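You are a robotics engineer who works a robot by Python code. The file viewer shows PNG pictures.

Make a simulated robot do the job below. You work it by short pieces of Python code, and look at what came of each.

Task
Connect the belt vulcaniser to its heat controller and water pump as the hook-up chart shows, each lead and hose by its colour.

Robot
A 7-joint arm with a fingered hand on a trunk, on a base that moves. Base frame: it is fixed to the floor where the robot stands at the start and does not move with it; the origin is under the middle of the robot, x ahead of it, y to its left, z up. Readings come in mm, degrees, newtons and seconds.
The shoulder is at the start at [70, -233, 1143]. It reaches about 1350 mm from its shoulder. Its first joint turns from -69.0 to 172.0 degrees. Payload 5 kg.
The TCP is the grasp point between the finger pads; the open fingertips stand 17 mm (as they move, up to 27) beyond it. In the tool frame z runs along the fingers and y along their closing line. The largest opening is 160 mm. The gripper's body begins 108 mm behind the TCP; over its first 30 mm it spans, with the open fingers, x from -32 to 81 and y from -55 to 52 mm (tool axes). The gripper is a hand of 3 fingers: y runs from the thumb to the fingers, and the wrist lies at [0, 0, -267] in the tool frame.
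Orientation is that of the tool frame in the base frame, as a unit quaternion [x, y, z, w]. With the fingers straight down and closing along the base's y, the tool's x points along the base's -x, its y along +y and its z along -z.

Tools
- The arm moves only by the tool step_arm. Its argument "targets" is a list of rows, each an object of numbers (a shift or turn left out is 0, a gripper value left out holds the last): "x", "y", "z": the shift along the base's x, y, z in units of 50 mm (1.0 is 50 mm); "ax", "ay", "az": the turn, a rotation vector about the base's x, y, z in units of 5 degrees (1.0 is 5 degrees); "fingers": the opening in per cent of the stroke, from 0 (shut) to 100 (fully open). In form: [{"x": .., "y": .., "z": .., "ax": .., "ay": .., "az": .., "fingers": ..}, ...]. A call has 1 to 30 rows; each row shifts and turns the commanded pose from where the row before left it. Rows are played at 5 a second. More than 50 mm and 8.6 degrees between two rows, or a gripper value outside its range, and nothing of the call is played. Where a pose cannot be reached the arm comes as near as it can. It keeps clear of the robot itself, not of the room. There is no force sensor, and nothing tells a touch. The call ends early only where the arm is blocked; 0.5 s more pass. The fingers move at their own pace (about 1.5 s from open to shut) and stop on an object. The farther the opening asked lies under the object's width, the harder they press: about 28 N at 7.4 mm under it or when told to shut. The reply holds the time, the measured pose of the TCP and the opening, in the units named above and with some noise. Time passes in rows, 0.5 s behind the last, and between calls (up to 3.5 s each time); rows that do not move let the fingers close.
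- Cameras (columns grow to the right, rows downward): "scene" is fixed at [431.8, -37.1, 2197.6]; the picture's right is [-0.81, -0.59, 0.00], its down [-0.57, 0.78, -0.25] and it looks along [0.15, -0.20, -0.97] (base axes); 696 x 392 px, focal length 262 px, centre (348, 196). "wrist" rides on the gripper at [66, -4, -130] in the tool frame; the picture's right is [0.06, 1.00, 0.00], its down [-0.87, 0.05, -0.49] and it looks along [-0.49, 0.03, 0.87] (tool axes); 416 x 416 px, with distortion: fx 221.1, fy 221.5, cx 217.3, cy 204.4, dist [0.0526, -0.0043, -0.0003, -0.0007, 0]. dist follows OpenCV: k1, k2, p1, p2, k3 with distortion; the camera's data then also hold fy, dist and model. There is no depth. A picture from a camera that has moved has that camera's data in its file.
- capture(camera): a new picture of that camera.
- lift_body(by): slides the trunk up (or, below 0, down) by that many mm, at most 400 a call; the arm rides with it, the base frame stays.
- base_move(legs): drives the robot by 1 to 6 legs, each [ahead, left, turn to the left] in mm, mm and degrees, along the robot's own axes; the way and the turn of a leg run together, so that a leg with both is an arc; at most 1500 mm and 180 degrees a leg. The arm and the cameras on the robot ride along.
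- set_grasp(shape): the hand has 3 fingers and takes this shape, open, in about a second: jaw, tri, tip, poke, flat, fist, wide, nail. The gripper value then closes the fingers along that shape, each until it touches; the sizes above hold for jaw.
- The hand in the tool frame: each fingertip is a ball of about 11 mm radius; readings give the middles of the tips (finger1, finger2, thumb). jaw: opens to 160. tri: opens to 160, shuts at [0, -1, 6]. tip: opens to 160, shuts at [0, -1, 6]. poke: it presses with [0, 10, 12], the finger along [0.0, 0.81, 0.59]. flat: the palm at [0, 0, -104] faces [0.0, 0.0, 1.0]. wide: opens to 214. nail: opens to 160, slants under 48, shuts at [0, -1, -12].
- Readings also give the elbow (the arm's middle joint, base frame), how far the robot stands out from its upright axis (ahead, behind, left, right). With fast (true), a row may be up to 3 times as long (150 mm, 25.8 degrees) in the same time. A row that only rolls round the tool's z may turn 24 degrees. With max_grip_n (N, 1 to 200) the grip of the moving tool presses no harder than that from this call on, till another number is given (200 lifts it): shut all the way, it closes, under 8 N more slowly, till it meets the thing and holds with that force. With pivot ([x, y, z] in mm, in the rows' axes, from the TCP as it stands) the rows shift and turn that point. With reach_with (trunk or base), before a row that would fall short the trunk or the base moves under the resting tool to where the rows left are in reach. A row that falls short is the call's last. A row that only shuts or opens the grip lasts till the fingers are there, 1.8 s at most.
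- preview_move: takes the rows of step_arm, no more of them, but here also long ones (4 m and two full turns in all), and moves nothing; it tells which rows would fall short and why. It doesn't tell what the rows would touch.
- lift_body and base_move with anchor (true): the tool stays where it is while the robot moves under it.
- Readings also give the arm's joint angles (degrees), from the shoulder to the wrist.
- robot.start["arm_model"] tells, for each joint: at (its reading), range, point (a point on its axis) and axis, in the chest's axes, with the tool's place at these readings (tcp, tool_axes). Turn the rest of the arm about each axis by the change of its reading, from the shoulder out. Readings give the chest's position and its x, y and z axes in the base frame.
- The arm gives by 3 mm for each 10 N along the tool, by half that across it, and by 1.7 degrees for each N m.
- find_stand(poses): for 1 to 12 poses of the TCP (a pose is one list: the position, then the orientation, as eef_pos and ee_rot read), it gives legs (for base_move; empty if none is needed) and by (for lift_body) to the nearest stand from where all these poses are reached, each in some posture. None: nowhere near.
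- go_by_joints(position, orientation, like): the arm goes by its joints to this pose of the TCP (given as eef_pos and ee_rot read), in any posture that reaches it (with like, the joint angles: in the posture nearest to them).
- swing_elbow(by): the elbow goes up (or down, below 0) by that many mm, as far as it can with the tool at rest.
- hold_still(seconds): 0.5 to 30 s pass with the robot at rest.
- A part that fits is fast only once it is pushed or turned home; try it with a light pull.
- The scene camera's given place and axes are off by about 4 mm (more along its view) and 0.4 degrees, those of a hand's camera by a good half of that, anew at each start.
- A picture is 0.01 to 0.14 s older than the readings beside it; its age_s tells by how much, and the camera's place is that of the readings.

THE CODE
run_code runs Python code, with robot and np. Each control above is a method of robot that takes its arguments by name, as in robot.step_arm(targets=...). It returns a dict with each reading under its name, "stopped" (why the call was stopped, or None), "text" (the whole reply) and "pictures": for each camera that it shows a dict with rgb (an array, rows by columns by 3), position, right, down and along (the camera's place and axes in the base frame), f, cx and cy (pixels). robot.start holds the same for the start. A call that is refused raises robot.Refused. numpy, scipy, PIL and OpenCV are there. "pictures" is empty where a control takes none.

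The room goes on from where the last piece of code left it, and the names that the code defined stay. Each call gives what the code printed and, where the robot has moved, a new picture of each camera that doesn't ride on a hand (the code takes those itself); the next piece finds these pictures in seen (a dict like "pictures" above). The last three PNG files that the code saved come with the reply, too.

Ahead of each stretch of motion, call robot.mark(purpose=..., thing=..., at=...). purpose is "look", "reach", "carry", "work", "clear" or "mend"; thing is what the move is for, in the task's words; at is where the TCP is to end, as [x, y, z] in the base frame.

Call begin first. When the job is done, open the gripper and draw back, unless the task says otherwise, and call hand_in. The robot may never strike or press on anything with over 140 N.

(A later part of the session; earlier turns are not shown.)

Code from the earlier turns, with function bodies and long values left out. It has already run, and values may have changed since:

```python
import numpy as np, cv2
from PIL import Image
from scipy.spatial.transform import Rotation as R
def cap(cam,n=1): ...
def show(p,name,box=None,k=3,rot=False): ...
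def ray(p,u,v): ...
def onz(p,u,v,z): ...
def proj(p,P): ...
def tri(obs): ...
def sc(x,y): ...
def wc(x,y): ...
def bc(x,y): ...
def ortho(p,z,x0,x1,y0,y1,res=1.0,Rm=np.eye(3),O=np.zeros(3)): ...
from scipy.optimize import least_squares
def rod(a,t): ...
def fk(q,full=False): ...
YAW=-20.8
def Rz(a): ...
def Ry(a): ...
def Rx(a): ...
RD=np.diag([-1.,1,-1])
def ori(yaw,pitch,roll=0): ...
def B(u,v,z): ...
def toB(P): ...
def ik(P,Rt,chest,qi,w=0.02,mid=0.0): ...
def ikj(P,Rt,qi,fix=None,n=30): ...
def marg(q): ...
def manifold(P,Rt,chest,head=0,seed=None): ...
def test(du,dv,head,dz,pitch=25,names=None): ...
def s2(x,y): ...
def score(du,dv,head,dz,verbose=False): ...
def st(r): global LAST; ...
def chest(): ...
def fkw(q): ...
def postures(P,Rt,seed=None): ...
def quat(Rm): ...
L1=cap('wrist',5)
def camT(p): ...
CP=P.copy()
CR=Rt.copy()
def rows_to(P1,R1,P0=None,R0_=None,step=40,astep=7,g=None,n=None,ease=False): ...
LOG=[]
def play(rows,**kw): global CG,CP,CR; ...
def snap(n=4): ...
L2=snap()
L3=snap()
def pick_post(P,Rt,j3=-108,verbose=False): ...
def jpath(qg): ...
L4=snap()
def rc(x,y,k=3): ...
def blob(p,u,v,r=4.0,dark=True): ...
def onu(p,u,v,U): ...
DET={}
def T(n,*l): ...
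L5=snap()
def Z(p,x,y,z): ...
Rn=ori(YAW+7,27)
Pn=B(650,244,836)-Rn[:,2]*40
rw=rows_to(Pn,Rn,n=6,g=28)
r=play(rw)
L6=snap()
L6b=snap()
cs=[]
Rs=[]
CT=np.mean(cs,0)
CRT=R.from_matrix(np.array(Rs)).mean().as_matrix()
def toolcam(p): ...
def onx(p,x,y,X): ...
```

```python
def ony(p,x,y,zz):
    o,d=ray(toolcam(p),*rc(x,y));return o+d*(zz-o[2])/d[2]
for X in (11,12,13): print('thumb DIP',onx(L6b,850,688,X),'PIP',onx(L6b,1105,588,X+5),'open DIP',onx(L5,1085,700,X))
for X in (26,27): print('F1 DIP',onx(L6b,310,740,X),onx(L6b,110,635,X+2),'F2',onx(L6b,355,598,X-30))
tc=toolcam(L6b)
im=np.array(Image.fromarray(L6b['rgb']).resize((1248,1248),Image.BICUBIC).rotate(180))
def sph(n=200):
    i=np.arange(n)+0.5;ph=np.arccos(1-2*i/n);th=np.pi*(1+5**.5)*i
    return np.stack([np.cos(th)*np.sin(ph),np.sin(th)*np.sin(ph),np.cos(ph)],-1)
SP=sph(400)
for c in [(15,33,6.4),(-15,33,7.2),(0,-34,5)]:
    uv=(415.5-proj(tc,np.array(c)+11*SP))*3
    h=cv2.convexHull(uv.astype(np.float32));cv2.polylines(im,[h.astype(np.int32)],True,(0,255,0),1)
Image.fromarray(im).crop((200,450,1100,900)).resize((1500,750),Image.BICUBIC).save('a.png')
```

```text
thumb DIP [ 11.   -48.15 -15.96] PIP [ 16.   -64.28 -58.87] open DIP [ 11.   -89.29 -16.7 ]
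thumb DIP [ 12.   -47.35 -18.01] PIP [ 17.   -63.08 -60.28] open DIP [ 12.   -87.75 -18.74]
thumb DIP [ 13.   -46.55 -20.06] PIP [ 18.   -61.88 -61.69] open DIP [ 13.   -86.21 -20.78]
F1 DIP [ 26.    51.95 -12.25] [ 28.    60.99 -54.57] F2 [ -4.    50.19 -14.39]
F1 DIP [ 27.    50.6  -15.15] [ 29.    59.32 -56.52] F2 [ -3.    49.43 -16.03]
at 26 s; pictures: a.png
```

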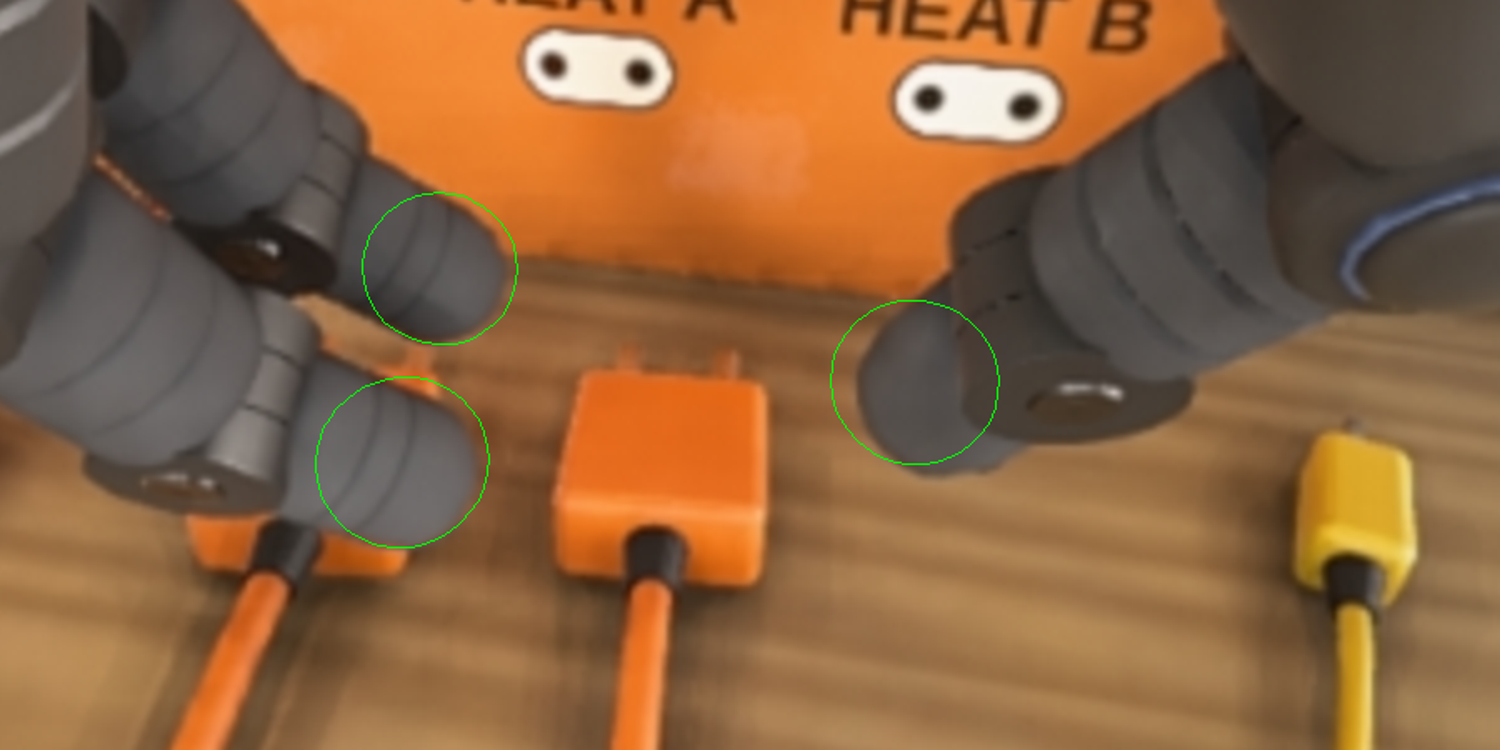

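```python
def blob2(p,u,v,r):
    return blob(p,u,v,r)
for n in ['PA','PB','PC','HA1','HA2','HB1','HB2']:
    X=B(*onu(*DET[n][0],737));obs=[]
    for p,rr in ((L4,3.8),(L5,3.8),(L6b,5)):
        u,v=proj(p,X)[0];obs.append((p,*blob(p,u,v,rr)))
    DET[n]=obs
    print(n,[onu(*o,737)[1:] for o in obs],toB(tri([obs[0],obs[2]])[0]),toB(tri([obs[1],obs[2]])[0]))
for p in (L4,L5,L6b): print(toB(p['position']),toB(p['along'])*100,toB(p['pos']),toB(p['cp']))
```

```text
PA [array([328.37, 938.1 ]), array([328.8 , 939.25]), array([330.52, 938.68])] [730.83 327.3  939.53] [734.05 328.61 939.49]
PB [array([255.97, 938.2 ]), array([256.64, 939.34]), array([258.06, 938.81])] [730.34 256.75 939.74] [734.46 257.24 939.54]
PC [array([183.8 , 938.38]), array([184.66, 939.48]), array([186.07, 938.98])] [729.7  186.89 940.03] [734.7  185.99 939.66]
HA1 [array([282.41, 867.83]), array([283.07, 869.04]), array([284.6 , 868.39])] [729.55 282.36 871.7 ] [733.61 283.29 870.34]
HA2 [array([263.38, 867.8 ]), array([264.22, 869.07]), array([265.52, 868.54])] [729.15 263.89 871.96] [733.97 264.63 870.26]
HB1 [array([202.04, 868.  ]), array([202.95, 869.08]), array([204.37, 868.71])] [727.89 204.92 872.75] [733.1  204.39 870.77]
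HB2 [array([183.04, 868.05]), array([184.04, 869.19]), array([185.25, 868.72])] [728.2  186.51 872.62] [734.05 185.43 870.37]
[ 486.17  275.18 1009.1 ] [ 88.76   3.07 -45.99] [613.71 279.87 937.2 ] [615. 280. 935.]
[ 487.49  276.21 1010.  ] [ 88.59   3.21 -46.27] [613.99 279.98 936.1 ] [615. 280. 935.]
[514.  223.6 958.5] [ 82.37  13.43 -55.09] [632.11 241.29 872.7 ] [631.98 241.79 871.64]
at 26 s; pictures: none, as the robot has not moved
```

```python
from scipy.ndimage import map_coordinates, gaussian_filter
from scipy.spatial import ConvexHull
SPs=sph(60)
def boxpts(d):
    L,W,H,r=d['L'],d['W'],d['H'],d.get('r',2.0)
    c=np.array([[x,y,z] for x in(-r,-L+r) for y in(W/2-r,-W/2+r) for z in (H/2-r,-H/2+r)])
    return (c[:,None,:]+r*SPs[None]).reshape(-1,3)
ang=np.linspace(0,2*np.pi,40,endpoint=False)
def ring(x,r,y=0): return np.stack([np.full(40,x),y+r*np.cos(ang),r*np.sin(ang)],-1)
def relpts(d): return np.vstack([ring(-d['L'],d['r1']),ring(-d['L']-d['rl'],d['r2'])])
def pinpts(d,y): return np.vstack([ring(0,d['pr'],y),np.array([d['pl']-d['pr'],y,0])+d['pr']*SPs])
def cabpts(d): return np.vstack([ring(-d['L']-d['rl'],d['cr']),ring(-d['L']-d['rl']-30,d['cr'])])
def hull2(uv):
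    return uv[ConvexHull(uv).vertices]
def sdist(poly,X):
    a=poly;b=np.roll(poly,-1,0);e=b-a;l=np.linalg.norm(e,axis=1)+1e-9
    n=np.stack([e[:,1],-e[:,0]],-1)/l[:,None]
    return (((X[:,None,:]-a[None])*n[None]).sum(-1)).max(1)
def samp(poly,ds=1.0):
    a=poly;b=np.roll(poly,-1,0);e=b-a;l=np.linalg.norm(e,axis=1);cs=np.r_[0,np.cumsum(l)]
    t=np.arange(0,cs[-1],ds);i=np.searchsorted(cs,t,'right')-1
    X=a[i]+e[i]*((t-cs[i])/l[i])[:,None];n=np.stack([e[i,1],-e[i,0]],-1)/l[i,None]
    return X,n
def edges(p,X,n,w):
    ts=np.arange(-w-0.75,w+0.76,0.25)
    Q=X[:,None,:]+ts[None,:,None]*n[:,None,:]
    if 'lab' not in p:
        p['lab']=gaussian_filter(cv2.cvtColor((p['f32']/255).astype(np.float32),cv2.COLOR_RGB2Lab),(0.4,0.4,0))
    pr=np.stack([map_coordinates(p['lab'][...,c],[Q[...,1],Q[...,0]],order=3,mode='nearest') for c in range(3)],-1)
    g=np.linalg.norm((pr[:,6:]-pr[:,:-6])*p.get('cw',np.array([0.7,1,1])),axis=-1);tt=ts[3:-3]
    g2=g*np.exp(-0.5*(tt/(w*1.5))**2)
    k=np.clip(g2.argmax(1),1,len(tt)-2);i=np.arange(len(X))
    a,b,c=g[i,k-1],g[i,k],g[i,k+1];off=np.clip(0.5*(a-c)/np.minimum(a-2*b+c,-1e-6),-1,1)
    ok=(b>=a-0.3)&(b>=c-0.3)&(k>1)&(k<len(tt)-2)
    return X+n*(tt[k]+off*0.25)[:,None],b*ok
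def pose2(x): return B(*x[:3]),Rz(YAW+x[3])@Ry(-x[4])@Rx(x[5])   # u,v,z,yaw,pitch(up),roll
def parts(p,t,Rm,d):
    f=lambda q: hull2(proj(p,q@Rm.T+t))
    return dict(body=f(boxpts(d)),rel=f(relpts(d)),cab=f(cabpts(d)),pins=[f(pinpts(d,y)) for y in d['py']])
def fingmask(p):
    # hulls of the fingers in the picture, from the tip readings
    out=[];tc=toolcam(p)
    for i,c in enumerate(p.get('tips',p['r']['fingertips']) if 'r' in p else []):
        c=np.array(c);sg=np.sign(c[1]);yd=abs(c[1])+ (17 if i<2 else 11)*np.clip((90-abs(c[1]))/55,0,1.25)
        dip=np.array([c[0],sg*yd,c[2]-22]);pip=np.array([c[0],sg*(48+abs(c[1])*0.3),-56])
        out.append(hull2(proj(tc,np.vstack([c+11.3*SPs,dip+12*SPs]))));out.append(hull2(proj(tc,np.vstack([pip+14*SPs,dip+13*SPs]))))
    return out
def fitplug(views,x0,d,free=(0,1,3),dfree=(),prior=None,ws=(4,2.5,1.5,1.2),camfree=0,usepins=False,thr=7,quiet=False):
    x=np.array(x0,float);d=dict(d);free=list(free);sh=np.zeros((len(views),3))
    def unpack(z):
        xx=x.copy();xx[free]=z[:len(free)];dd=dict(d)
        for j,k in enumerate(dfree): dd[k]=z[len(free)+j]
        s_=z[len(free)+len(dfree):].reshape(-1,3) if camfree else np.zeros((len(views),3))
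        return xx,dd,s_
    for w in ws:
        E=[]
        for p,s_ in zip(views,sh):
            t,Rm=pose2(x);pa=parts(p,t-s_,Rm,d);fm=fingmask(p)+p.get('occ',[]);e=[]
            for nm,poly,occ in [('body',pa['body'],[pa['rel'],pa['cab']]+pa['pins']),('rel',pa['rel'],[pa['cab']])]+([(j,q,[pa['body']]) for j,q in enumerate(pa['pins'])] if usepins else []):
                X,n=samp(poly);m=(X.min(1)>3)&(X.max(1)<min(p['rgb'].shape[1],1000)-4)&(X[:,1]<p['rgb'].shape[0]-4)
                for o in occ: m&=sdist(o,X)>1.5
                for o in fm: m&=sdist(o,X)>2.5
                if m.sum()==0: continue
                Y,g=edges(p,X[m],n[m],w if nm in('body','rel') else min(w,2));k=g>thr
                e.append((nm,Y[k],np.minimum(g[k]/20,1)*(1 if nm=='body' else 0.7)))
            E.append(e)
        def res(z):
            xx,dd,ss=unpack(z);t,Rm=pose2(xx);o=[]
            for p,e,s_ in zip(views,E,ss):
                for nm,Y,g in e:
                    if len(Y)==0: continue
                    q=boxpts(dd) if nm=='body' else relpts(dd) if nm=='rel' else pinpts(dd,dd['py'][nm])
                    o.append(sdist(hull2(proj(p,q@Rm.T+t-s_)),Y)*g/0.5)
            if prior: o.append(np.array([(xx[k]-m_)/s for k,(m_,s) in prior.items()]))
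            if camfree: o.append(ss.ravel()/camfree)
            return np.concatenate(o)
        z0=np.r_[x[free],[d[k] for k in dfree],sh.ravel() if camfree else []]
        def jac(z):
            f0=res(z);return np.stack([(res(z+np.eye(len(z))[i]*0.05)-f0)/0.05 for i in range(len(z))],1)
        so=least_squares(res,z0,jac=jac,loss='soft_l1',f_scale=1.0,max_nfev=12)
        x,d,sh=unpack(so.x)
    sd=np.sqrt(np.diag(np.linalg.pinv(so.jac.T@so.jac)))
    if not quiet: print('fit',x,{k:round(d[k],2) for k in dfree},'rms',round(float(np.sqrt(np.mean(so.fun**2))*0.5),2),'n',len(so.fun),'sd',sd[:len(free)+len(dfree)],'sh',sh.ravel() if camfree else '')
    global FE;FE=(E,sh)
    return x,d
def overlay(p,x,d,name,k=10,half=50,E=None,extra=(),sh=0,ctr=None):
    t,Rm=pose2(x);t=t-sh;c=proj(p,t+Rm@np.array([-d['L']/2+3,0,0]))[0] if ctr is None else ctr
    x0,y0=int(c[0]-half),int(c[1]-half)
    im=np.array(Image.fromarray(p['rgb']).crop((x0,y0,x0+2*half,y0+2*half)).resize((2*half*k,2*half*k),Image.BICUBIC))
    f=lambda uv:((uv-[x0,y0]+0.5)*k*16).astype(np.int32)
    pa=parts(p,t,Rm,d)
    for q in [pa['body'],pa['rel']]+pa['pins']: cv2.polylines(im,[f(q)],True,(0,255,255),1,cv2.LINE_AA,4)
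    if E:
        for nm,Y,g in E:
            for y in f(Y): cv2.circle(im,tuple(int(a) for a in y),24,(255,0,255),-1,cv2.LINE_AA,4)
    for q in extra: cv2.polylines(im,[f(q)],True,(0,255,0),1,cv2.LINE_AA,4)
    im=im[::-1,::-1]
    if name: Image.fromarray(im).save(name)
    return im
DH=dict(L=33,W=36,H=16,r=2.0,r1=5.2,r2=4.0,rl=11,cr=3.3,pl=19,pr=2.3,py=[9.5,-9.5])
L6b['tips']=[(15,34.5,6.4),(-15,34.5,7.2),(0,-37,5)]
x,d=fitplug([L4,L5,L6b],[673,246,829,7,0,0],DH,free=(0,1,2,3),dfree=('L','W','H','r1','r2','rl'),camfree=0.8)
E,sh=FE
Image.fromarray(np.hstack([overlay(p,x,d,None,8,45,e,sh=s_) for p,e,s_ in list(zip([L4,L5,L6b],E,sh))[1:]])).save('a.png')
```

```text
fit [670.33 245.63 832.32   5.59   0.     0.  ] {'L': np.float64(34.19), 'W': np.float64(32.96), 'H': np.float64(17.32), 'r1': np.float64(4.65), 'r2': np.float64(0.15), 'rl': np.float64(45.52)} rms 0.18 n 496 sd [  2.57   0.51   2.39   0.17   0.55   0.48   0.36   0.12  49.18 494.19] sh [ 0.57  0.26  0.19 -0.25 -0.15 -0.59 -0.06  0.01  0.53]
at 26 s; pictures: a.png
```

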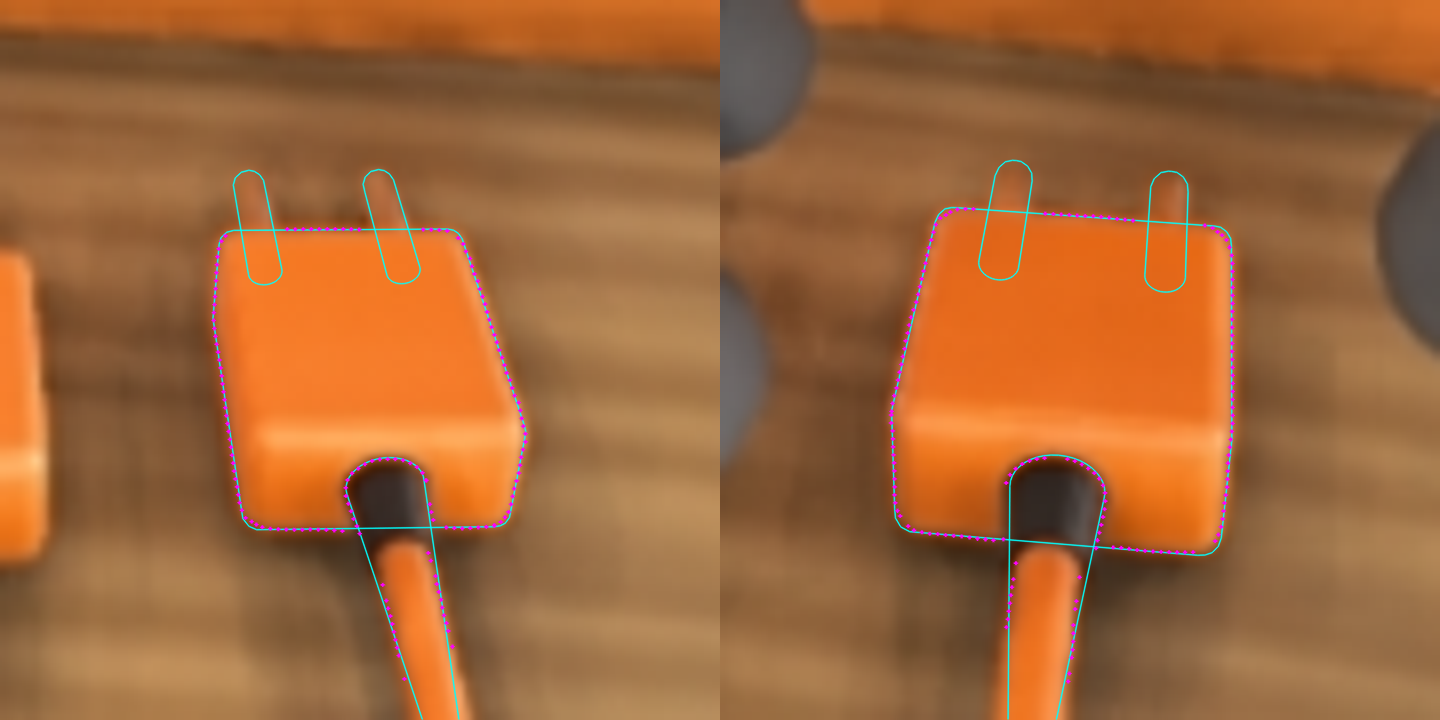

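```python
DH.update(L=35,W=34,H=18,r1=4.8,r2=4.0,rl=11)
def strip(views,x,d,name,k=8,half=40):
    E,sh=FE
    Image.fromarray(np.hstack([overlay(p,x,d,None,k,half,e,sh=s_) for p,e,s_ in zip(views,E,sh)])).save(name)
DW=dict(L=35,W=18,H=18,r=2.0,r1=4.8,r2=4.0,rl=11,cr=3.3,pl=28,pr=3.0,py=[0])
tip=np.array([666.49,-409.31]);rel=np.array([644.39,-339.67]);a=(tip-rel);print(np.linalg.norm(a));a/=np.linalg.norm(a);ya=np.degrees(np.arctan2(a[1],a[0]))
x,d=fitplug([L1,L2],[*(tip-a*28),830,ya,0,0],DW,free=(0,1,2,3),dfree=('L','W','H','pl','pr'),camfree=0.8,usepins=True)
strip([L1,L2],x,d,'a.png',8,50)
DP=dict(L=35,W=14,H=14,r=2.0,r1=4.3,r2=2.9,rl=12,cr=2.1,pl=15,pr=1.8,py=[0])
tip=np.array([698.24,118.02]);rel=np.array([648.92,133.43]);a=(tip-rel);print(np.linalg.norm(a));a/=np.linalg.norm(a);ya=np.degrees(np.arctan2(a[1],a[0]))
tip=Z(L3,241,846,827)[:2];rel=Z(L3,105,936,827)[:2];a=(tip-rel);print(np.linalg.norm(a));a/=np.linalg.norm(a);ya=np.degrees(np.arctan2(a[1],a[0]))
x,d=fitplug([L3,L5,L6b],[*(tip-a*14),827,ya,0,0],DP,free=(0,1,2,3),dfree=('L','W','H'),camfree=1.5,ws=(5,4,3,2,1.5,1.2))
strip([L3,L5,L6b],x,d,'b.png',7,35)
tip=Z(L3,670,987,827)[:2];rel=Z(L3,684,1175,827)[:2];a=(tip-rel);print(np.linalg.norm(a));a/=np.linalg.norm(a);ya=np.degrees(np.arctan2(a[1],a[0]))
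x,d=fitplug([L3],[*(tip-a*14),827,ya,0,0],DP,free=(0,1,3),dfree=('L','W','H','r1','pl'),usepins=True)
strip([L3],x,d,'c.png',10,45)
```

```text
73.06257318217035
fit [ 658.28 -380.57  829.35  -73.68    0.      0.  ] {'L': np.float64(33.19), 'W': np.float64(17.27), 'H': np.float64(17.34), 'pl': np.float64(29.63), 'pr': np.float64(1.63)} rms 0.18 n 322 sd [1.11 0.58 1.08 0.17 0.22 0.22 0.22 0.39 0.1 ] sh [ 0.33  0.04 -0.47 -0.23  0.09  0.46]
51.67137021601039
49.6897630609187
fit [688.19 124.4  826.27 -16.75   0.     0.  ] {'L': np.float64(41.02), 'W': np.float64(13.72), 'H': np.float64(13.52)} rms 0.2 n 217 sd [1.82 1.15 1.64 0.29 0.39 0.19 0.26] sh [-1.72  0.62  2.69  0.91  0.5  -0.69  0.89 -1.13 -0.43]
51.721751446180534
fit [627.6  -48.8  827.    -0.27   0.     0.  ] {'L': np.float64(28.02), 'W': np.float64(13.84), 'H': np.float64(13.92), 'r1': np.float64(-0.02), 'pl': np.float64(14.22)} rms 0.14 n 131 sd [0.41 0.1  0.32 0.65 0.12 0.86 2.22 1.03] sh
at 26 s; pictures: a.png, b.png, c.png
```

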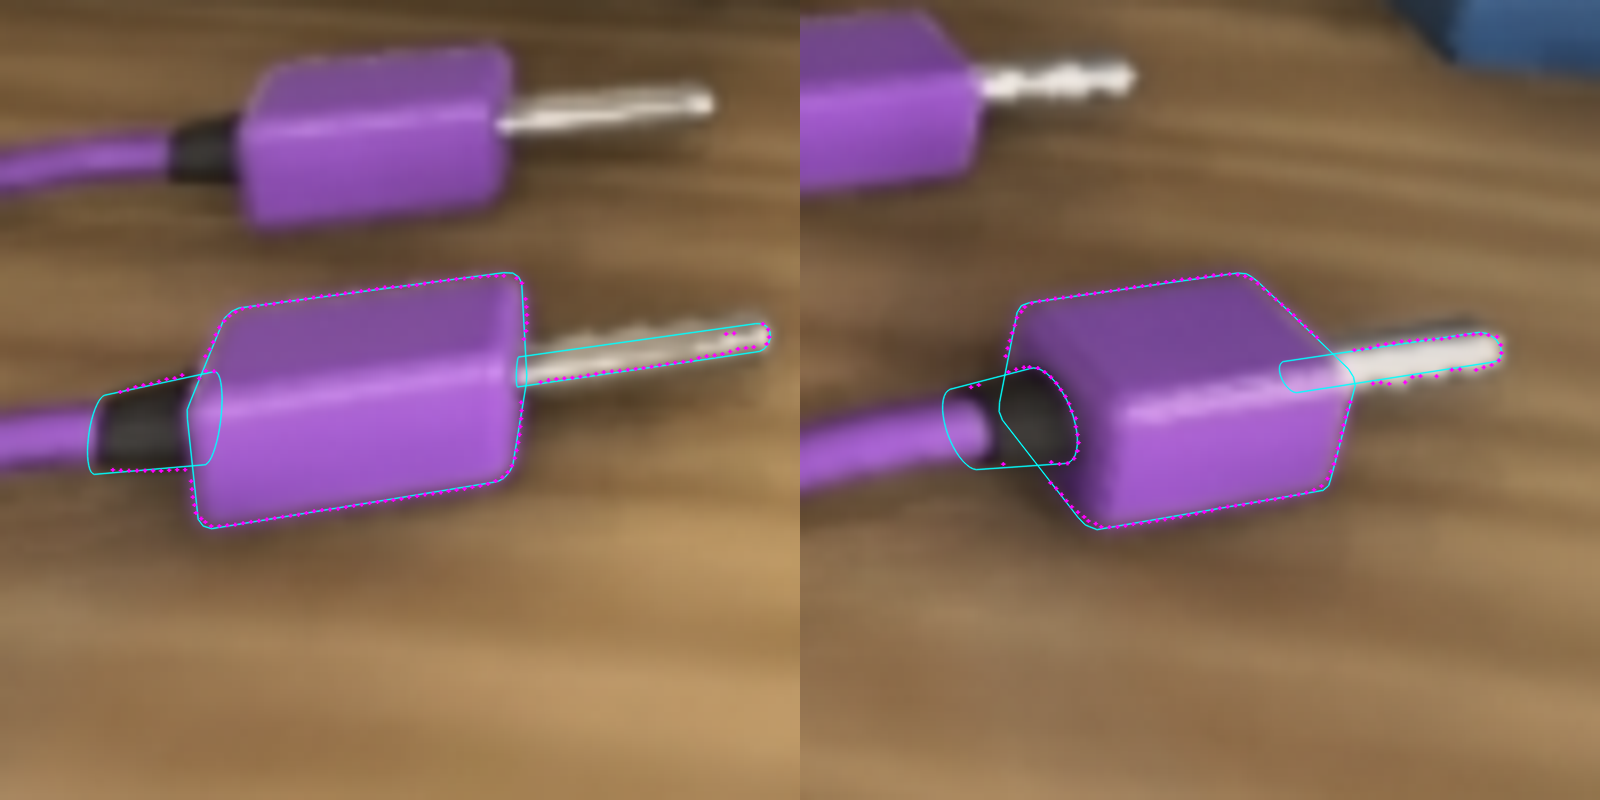

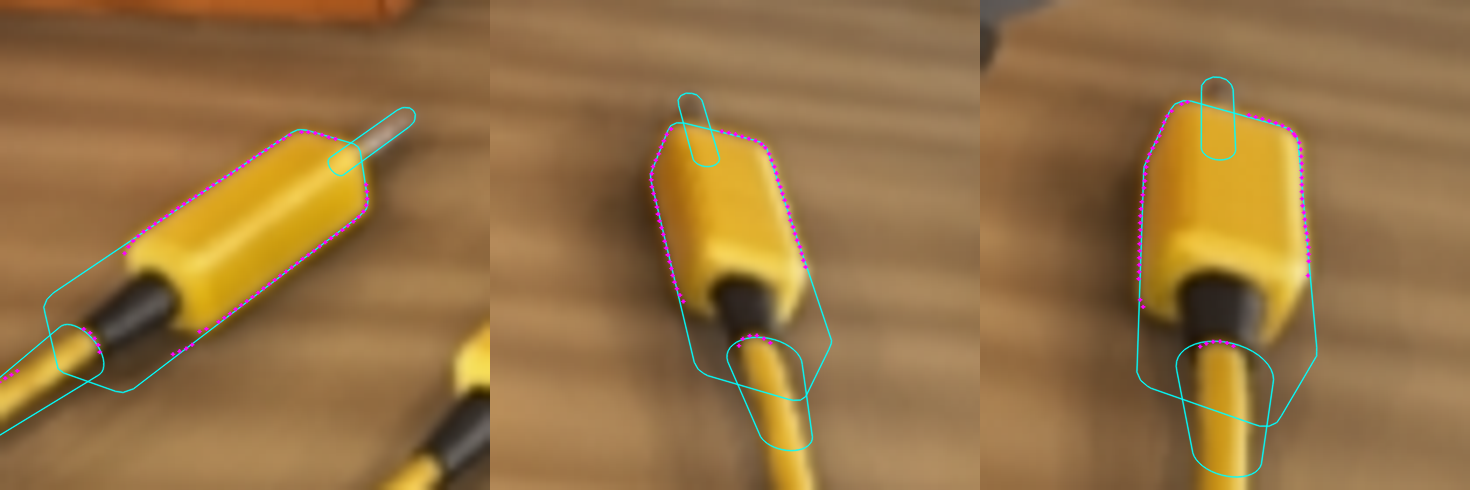

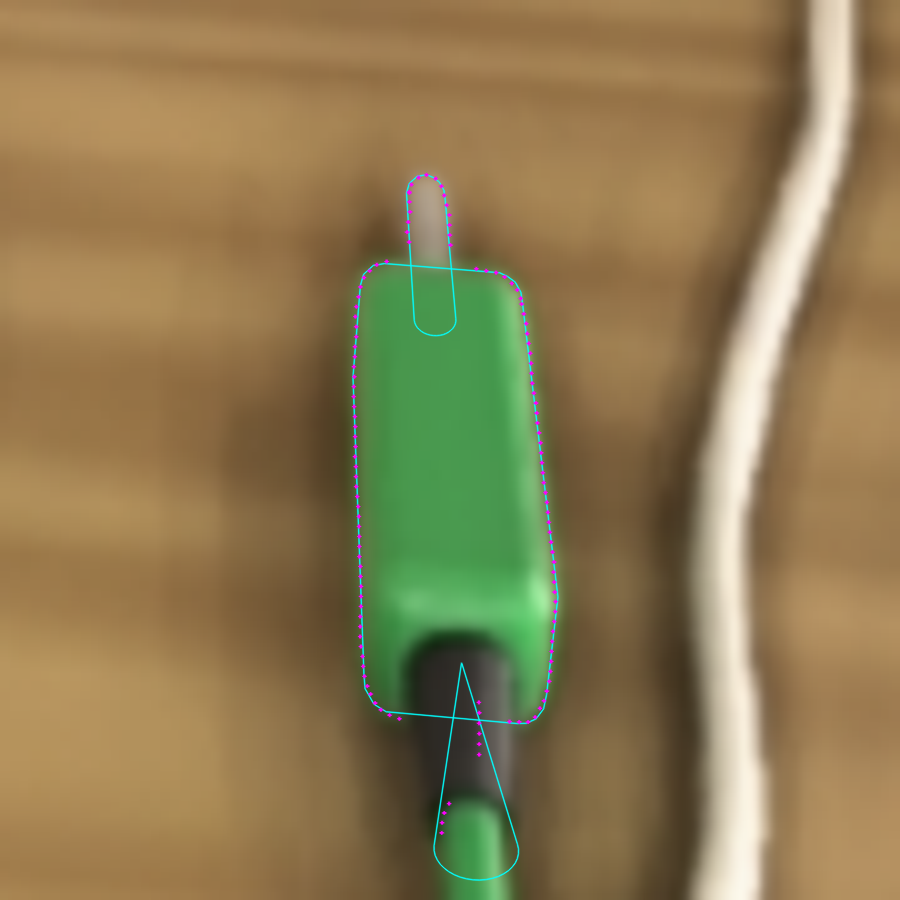

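```python
DH.update(L=35,W=33.6,H=17.7,r1=4.8,r2=3.9,rl=10,cr=3.2,pl=19,pr=2.2)
DW.update(L=33.5,W=17.5,H=17.5,rl=10,r1=4.8,r2=3.7,cr=3.0,pl=30,pr=3.0)
DP.update(L=28,W=13.8,H=13.8,rl=10,r1=4.0,r2=2.8,cr=2.0,pl=14,pr=1.75)
for p in (L4,L5):
    x,d=fitplug([p],[664,303,829.5,7,0,0],DH)
    x2,d=fitplug([p],[673,246,829.5,7,0,0],DH)
x2,d=fitplug([L6b],[673,246,829.5,7,0,0],DH)
xo1,d=fitplug([L4,L5],[664,303,829.5,7,0,0],DH,camfree=0.8)
strip([L4,L5],xo1,d,'a.png',8,40)
def grasp_pose(x,s=12.0,th=6,al=0,lat=0,hF1=11.3,zt=820.5,Dy=56):
    # pose of the TCP: front fingertip s behind the plug's front face, rear fingertip hF1 over the bench
    t,Rp=pose2([x[0],x[1],x[2],x[3],0,0])
    Rt=Rp@Ry(-th)@Rz(al)@RD
    F2=np.array([-15.2,Dy/2-0.7,7.0]);Tm=np.array([0,-Dy/2-0.7,5.0]);F1=np.array([15,Dy/2-0.7,6.4])
    f=Rp[:,0];l=Rp[:,1]
    P=t+f*(-s-f@(Rt@F2))+l*(lat-l@(Rt@(F2+Tm)/2));P[2]=zt+hF1-(Rt@F1)[2]
    return P,Rt
Pg,Rg=grasp_pose(xo1);print(toB(Pg))
print(robot.preview_move(targets=rows_to(Pg+[0,0,30],Rg)+rows_to(Pg,Rg,Pg+[0,0,30],Rg))['text'])
```

```text
fit [662.94 303.31 829.5    8.06   0.     0.  ] {} rms 0.21 n 139 sd [0.1  0.14 0.3 ] sh 
fit [672.87 244.72 829.5    5.47   0.     0.  ] {} rms 0.17 n 136 sd [0.1  0.12 0.29] sh 
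fit [664.25 304.17 829.5    8.15   0.     0.  ] {} rms 0.25 n 138 sd [0.1  0.14 0.3 ] sh 
fit [674.13 245.26 829.5    5.5    0.     0.  ] {} rms 0.14 n 132 sd [0.1  0.12 0.29] sh 
fit [673.44 246.03 829.5    5.51   0.     0.  ] {} rms 0.19 n 143 sd [0.1  0.12 0.26] sh 
fit [663.28 303.78 829.5    8.12   0.     0.  ] {} rms 0.22 n 285 sd [0.66 0.61 0.21] sh [ 0.32  0.32  0.23 -0.24 -0.17 -0.97]
[635.61 300.54 839.73]
every row is in reach
fingertips at the last pose, as now bent (base frame): [[694.0, 90.0, 831.0], [723.0, 84.0, 834.0], [693.0, 17.0, 835.0]]
at 26 s; pictures: scene, a.png
```

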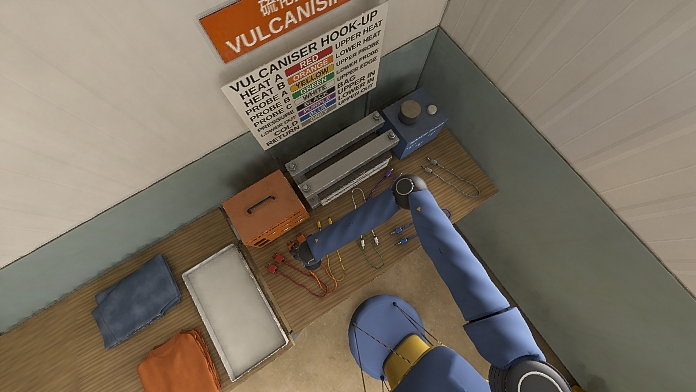

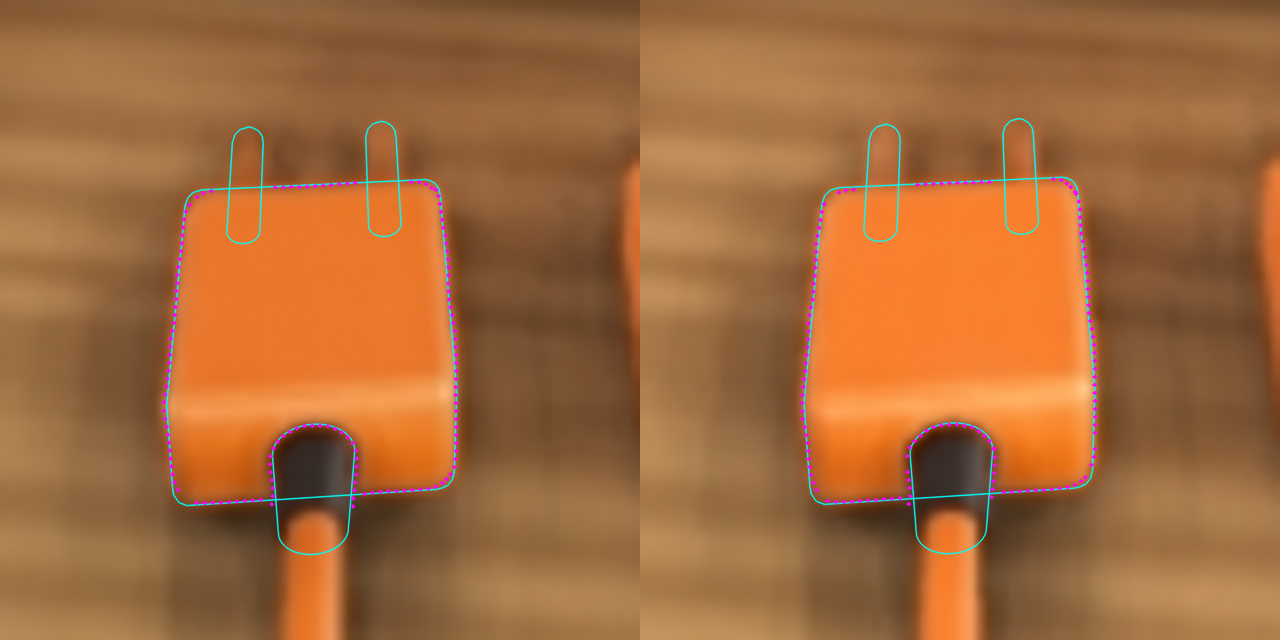

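```python
Pg,Rg=grasp_pose(xo1,lat=4)
robot.mark(purpose='reach',thing='orange lead, plug for HEAT B',at=Pg.tolist())
r=play(rows_to(Pg+[0,0,22],Rg,n=4));print(r['fingertips'])
p=snap();show(p,'w1.png',rot=True)
x,d=fitplug([p],xo1,DH);x2,d=fitplug([p],x2,DH)
overlay(p,x,DH,'a.png',7,90,FE[0][0])
def tipsB(p=None):
    r=LAST;Rm=R.from_quat(r['ee_rot']).as_matrix()
    return toB(np.array(r['eef_pos'])+np.array(r['fingertips'])@Rm.T)
print(tipsB())
```

```text
t 27.5 stopped None B [634.87 304.71 862.2 ] w 44.4 q [74.7, 16.5, -103.1, 80.7, -67.6, -17.5, 66.0] elbB [ 503.  -95. 1373.]
   err B [-0.17  0.21  0.47] rot [ 0.35 -0.03 -0.19] chest [-79.9, 186.6, 1521.4]
[[14.6, 33.0, 5.8], [-14.7, 32.7, 6.1], [0.3, -33.6, 4.5]]
   cam in tool(meas) [  67.46   -5.22 -129.6 ]  (cmd) [  67.75   -5.45 -129.96]
fit [662.98 303.26 829.5    7.98   0.     0.  ] {} rms 0.2 n 162 sd [0.07 0.1  0.22] sh 
fit [673.11 245.35 829.5    6.62   0.     0.  ] {} rms 0.18 n 97 sd [0.08 0.17 0.36] sh 
[[616.54 335.51 855.08]
 [645.47 339.23 857.88]
 [639.68 271.48 857.49]]
at 27 s; pictures: scene, w1.png, a.png
```

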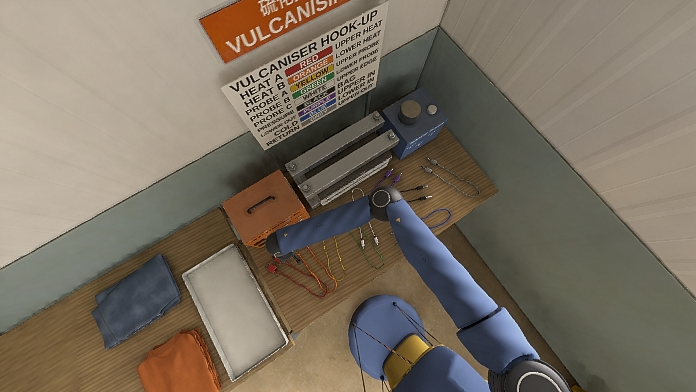

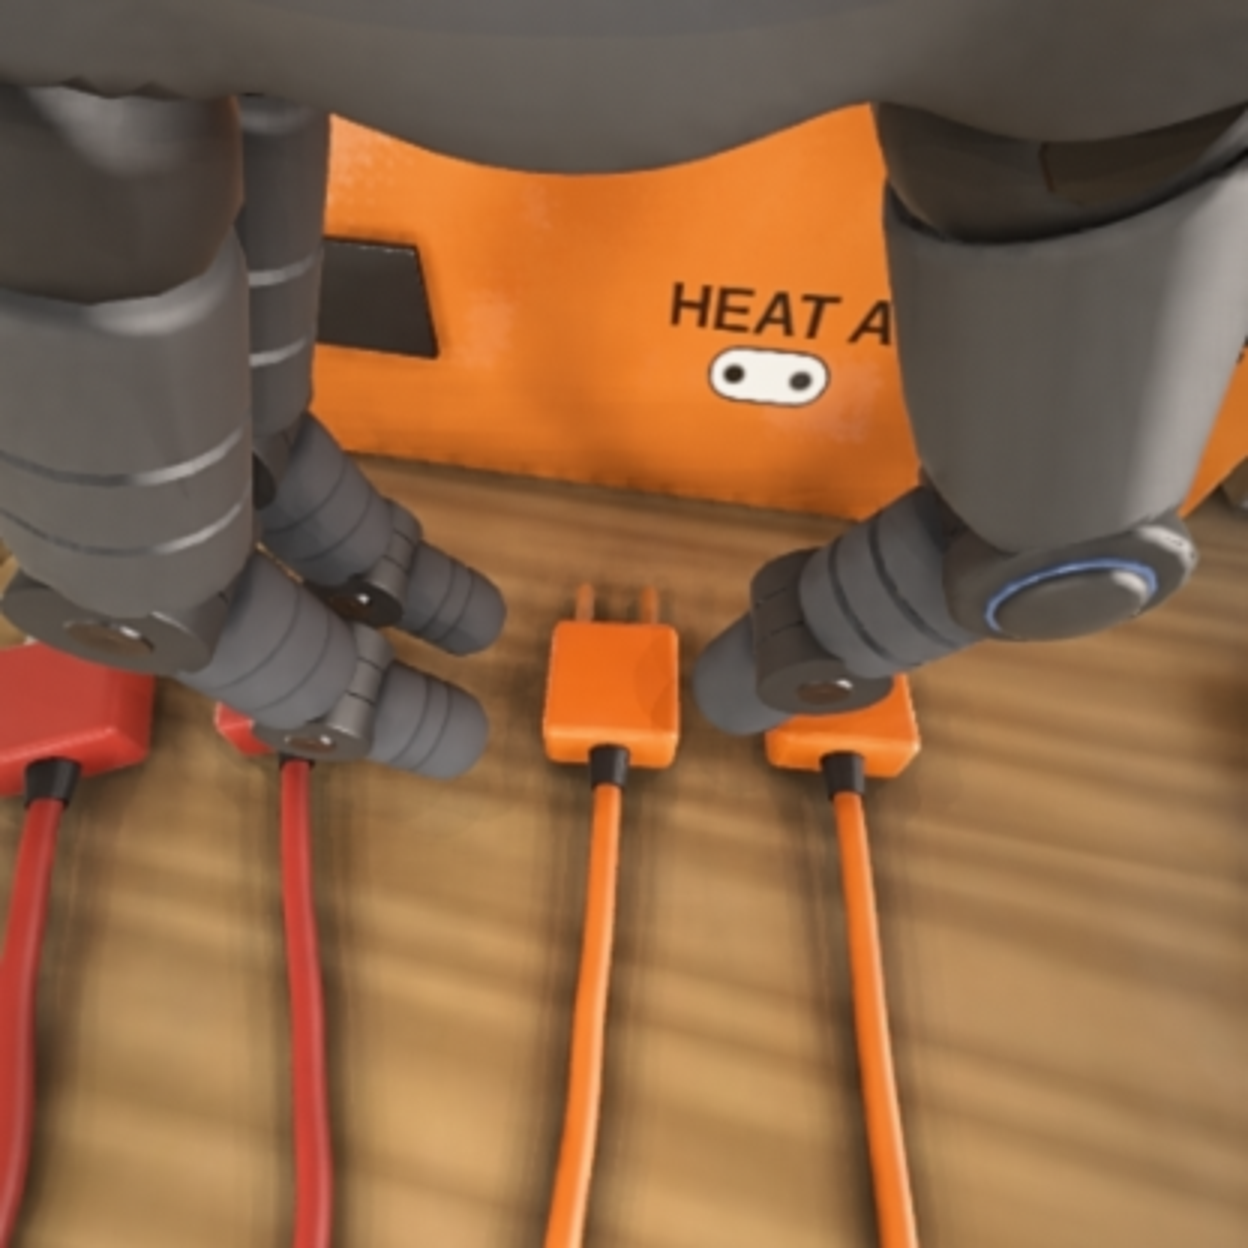

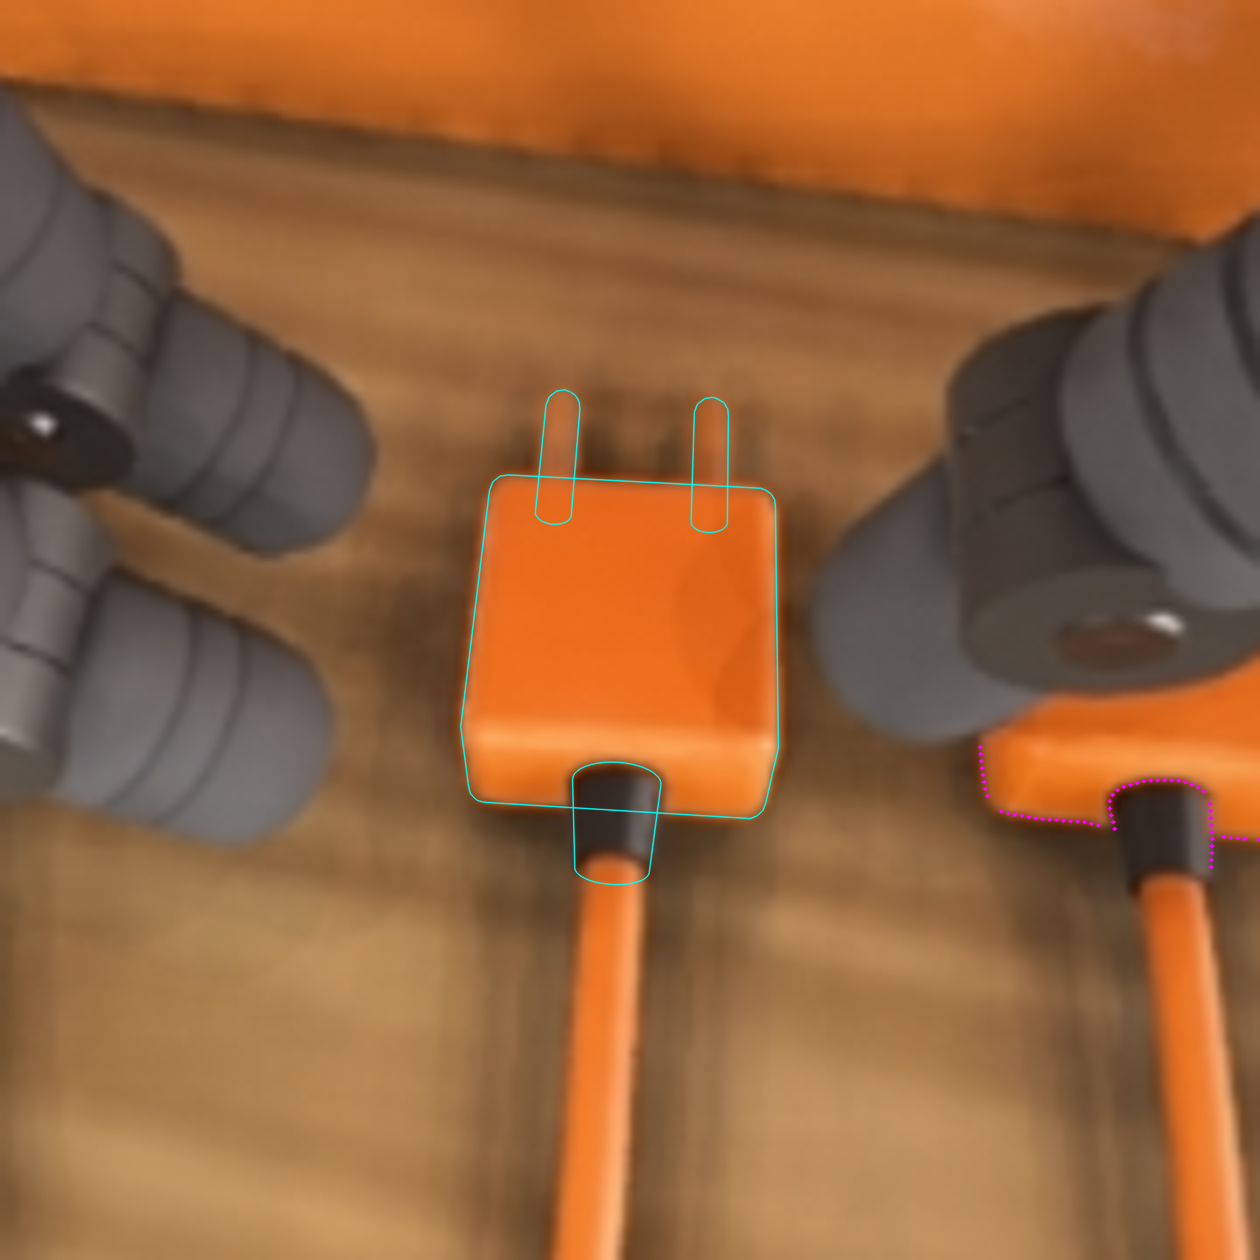

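```python
L7=p
cs=[];Rs=[]
for q in LOG:
    c,Rc=camT(q);cs.append(q['R'].T@(c-q['pos']));Rs.append(q['R'].T@Rc)
CT=np.mean(cs,0);CRT=R.from_matrix(np.array(Rs)).mean().as_matrix();print(CT)
CT=np.array([66.3,-3.8,-130.2])
data=[(L7,(15,33,6.3),0),(L7,(-15,33,6.6),0),(L7,(0,-33.6,4.8),1),(L2,(15.1,89.7,6.5),0),(L2,(-15.2,89.9,6.8),0),(L1,(-0.1,-92.3,5.2),1),(L3,(-0.1,-92.3,5.2),1),(L3,(15.1,89.7,6.5),0)]
sol=np.array([0,0,0,11,11.5.__float__()])
for w in (3,2,1.2):
    EE=[]
    for q,c,k in data:
        tc=toolcam(q);c=np.array(c)-sol[:3];h=hull2(proj(tc,c+sol[3+k]*SP));X,n=samp(h)
        sg=np.sign(c[1]);yd=abs(c[1])+(17 if k==0 else 11)*np.clip((90-abs(c[1]))/55,-0.15,1.25)-(3 if abs(c[1])>80 else 0)
        dv=proj(tc,c)[0]-proj(tc,np.array([c[0],sg*yd,c[2]-22]))[0];dv/=np.linalg.norm(dv)
        m=n@dv>0.05;Y,g=edges(q,X[m],n[m],w);EE.append(Y[g>6])
    f=lambda z:np.concatenate([sdist(hull2(proj(toolcam(q),np.array(c)-z[:3]+z[3+k]*SP)),Y) for (q,c,k),Y in zip(data,EE)])
    so=least_squares(f,sol,loss='soft_l1',f_scale=0.3,diff_step=None,x_scale=1.0);sol=so.x;print(sol,np.sqrt(np.mean(so.fun**2)))
ims=[]
for (q,c,k),Y in list(zip(data,EE))[:6]:
    tc=toolcam(q);cc=np.array(c)-sol[:3];h=hull2(proj(tc,cc+sol[3+k]*SP))
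    ims.append(overlay(q,[0,0,0,0,0,0],DH,None,8,30,[(0,Y,0)],extra=[h],ctr=proj(tc,cc)[0]))
Image.fromarray(np.vstack([np.hstack(ims[:3]),np.hstack(ims[3:])])).save('a.png')
```

```text
[  66.85   -3.68 -130.24]
[-0.28 -0.4  -0.65 10.38 11.66] 0.43163325654252216
[-0.28 -0.42 -0.72 10.36 11.62] 0.4191999192618413
[-0.3  -0.35 -0.66 10.35 11.68] 0.35890463707333936
at 27 s; pictures: a.png
```

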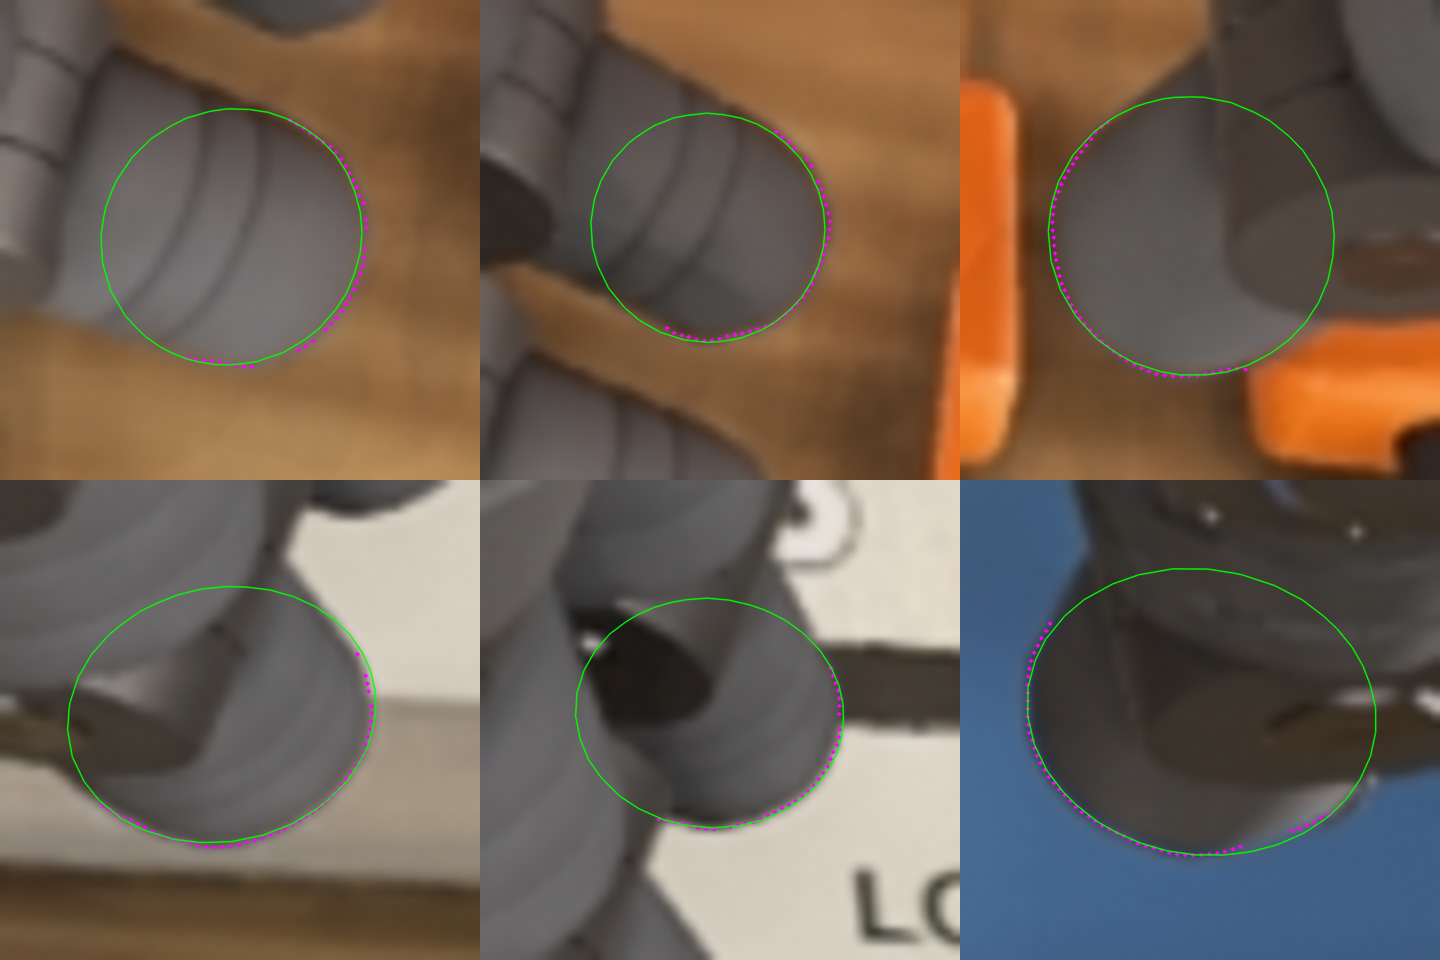

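```python
CT=np.array([66.0,-4.15,-130.85]);CT_REP=np.array([66.85,-3.68,-130.24])
ZT=821.0
def path(*wps,g=None):
    # wps: (P,R,n[,g])
    rows=[];P0,R0_=CP.copy(),CR.copy()
    for w in wps:
        rows+=rows_to(w[0],w[1],P0,R0_,n=w[2],g=w[3] if len(w)>3 else None);P0,R0_=np.array(w[0]),w[1]
    return rows
xo1=np.array([664.0,303.6,830,8.05,0,0])
Pa,Rg=grasp_pose(xo1,s=11.5,lat=2.5,hF1=11.0,zt=ZT);Pb,_=grasp_pose(xo1,s=11.5,lat=4,hF1=11.0,zt=ZT)
robot.mark(purpose='reach',thing='orange lead, plug for HEAT B',at=Pb.tolist())
r=play(path((Pa+[0,0,14],Rg,2,24),(Pa+[0,0,5],Rg,2),(Pb,Rg,2)));print(r['fingertips']);print(tipsB())
p=snap();x,d=fitplug([p],xo1+[0,2,-0.5,0,0,0],DH);overlay(p,x,DH,'a.png',7,90,FE[0][0])
```

```text
t 29.2 stopped None B [635.16 303.96 840.1 ] w 39.5 q [73.3, 16.0, -103.4, 78.7, -66.2, -17.8, 64.4] elbB [ 502.  -88. 1356.]
   err B [-1.1  -0.46  0.17] rot [0.42 0.11 0.  ] chest [-79.3, 185.7, 1522.2]
[[15.6, 29.0, 5.7], [-15.3, 29.3, 5.9], [-0.4, -30.2, 5.5]]
[[616.31 330.64 833.03]
 [646.72 335.22 836.04]
 [640.34 274.23 834.44]]
   cam in tool(meas) [  66.2   -4.5 -129.3]  (cmd) [  67.24   -5.73 -129.61]
fit [663.26 303.97 829.5    6.47   0.     0.  ] {} rms 0.24 n 152 sd [0.06 0.09 0.22] sh
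at 29 s; pictures: scene, a.png
```

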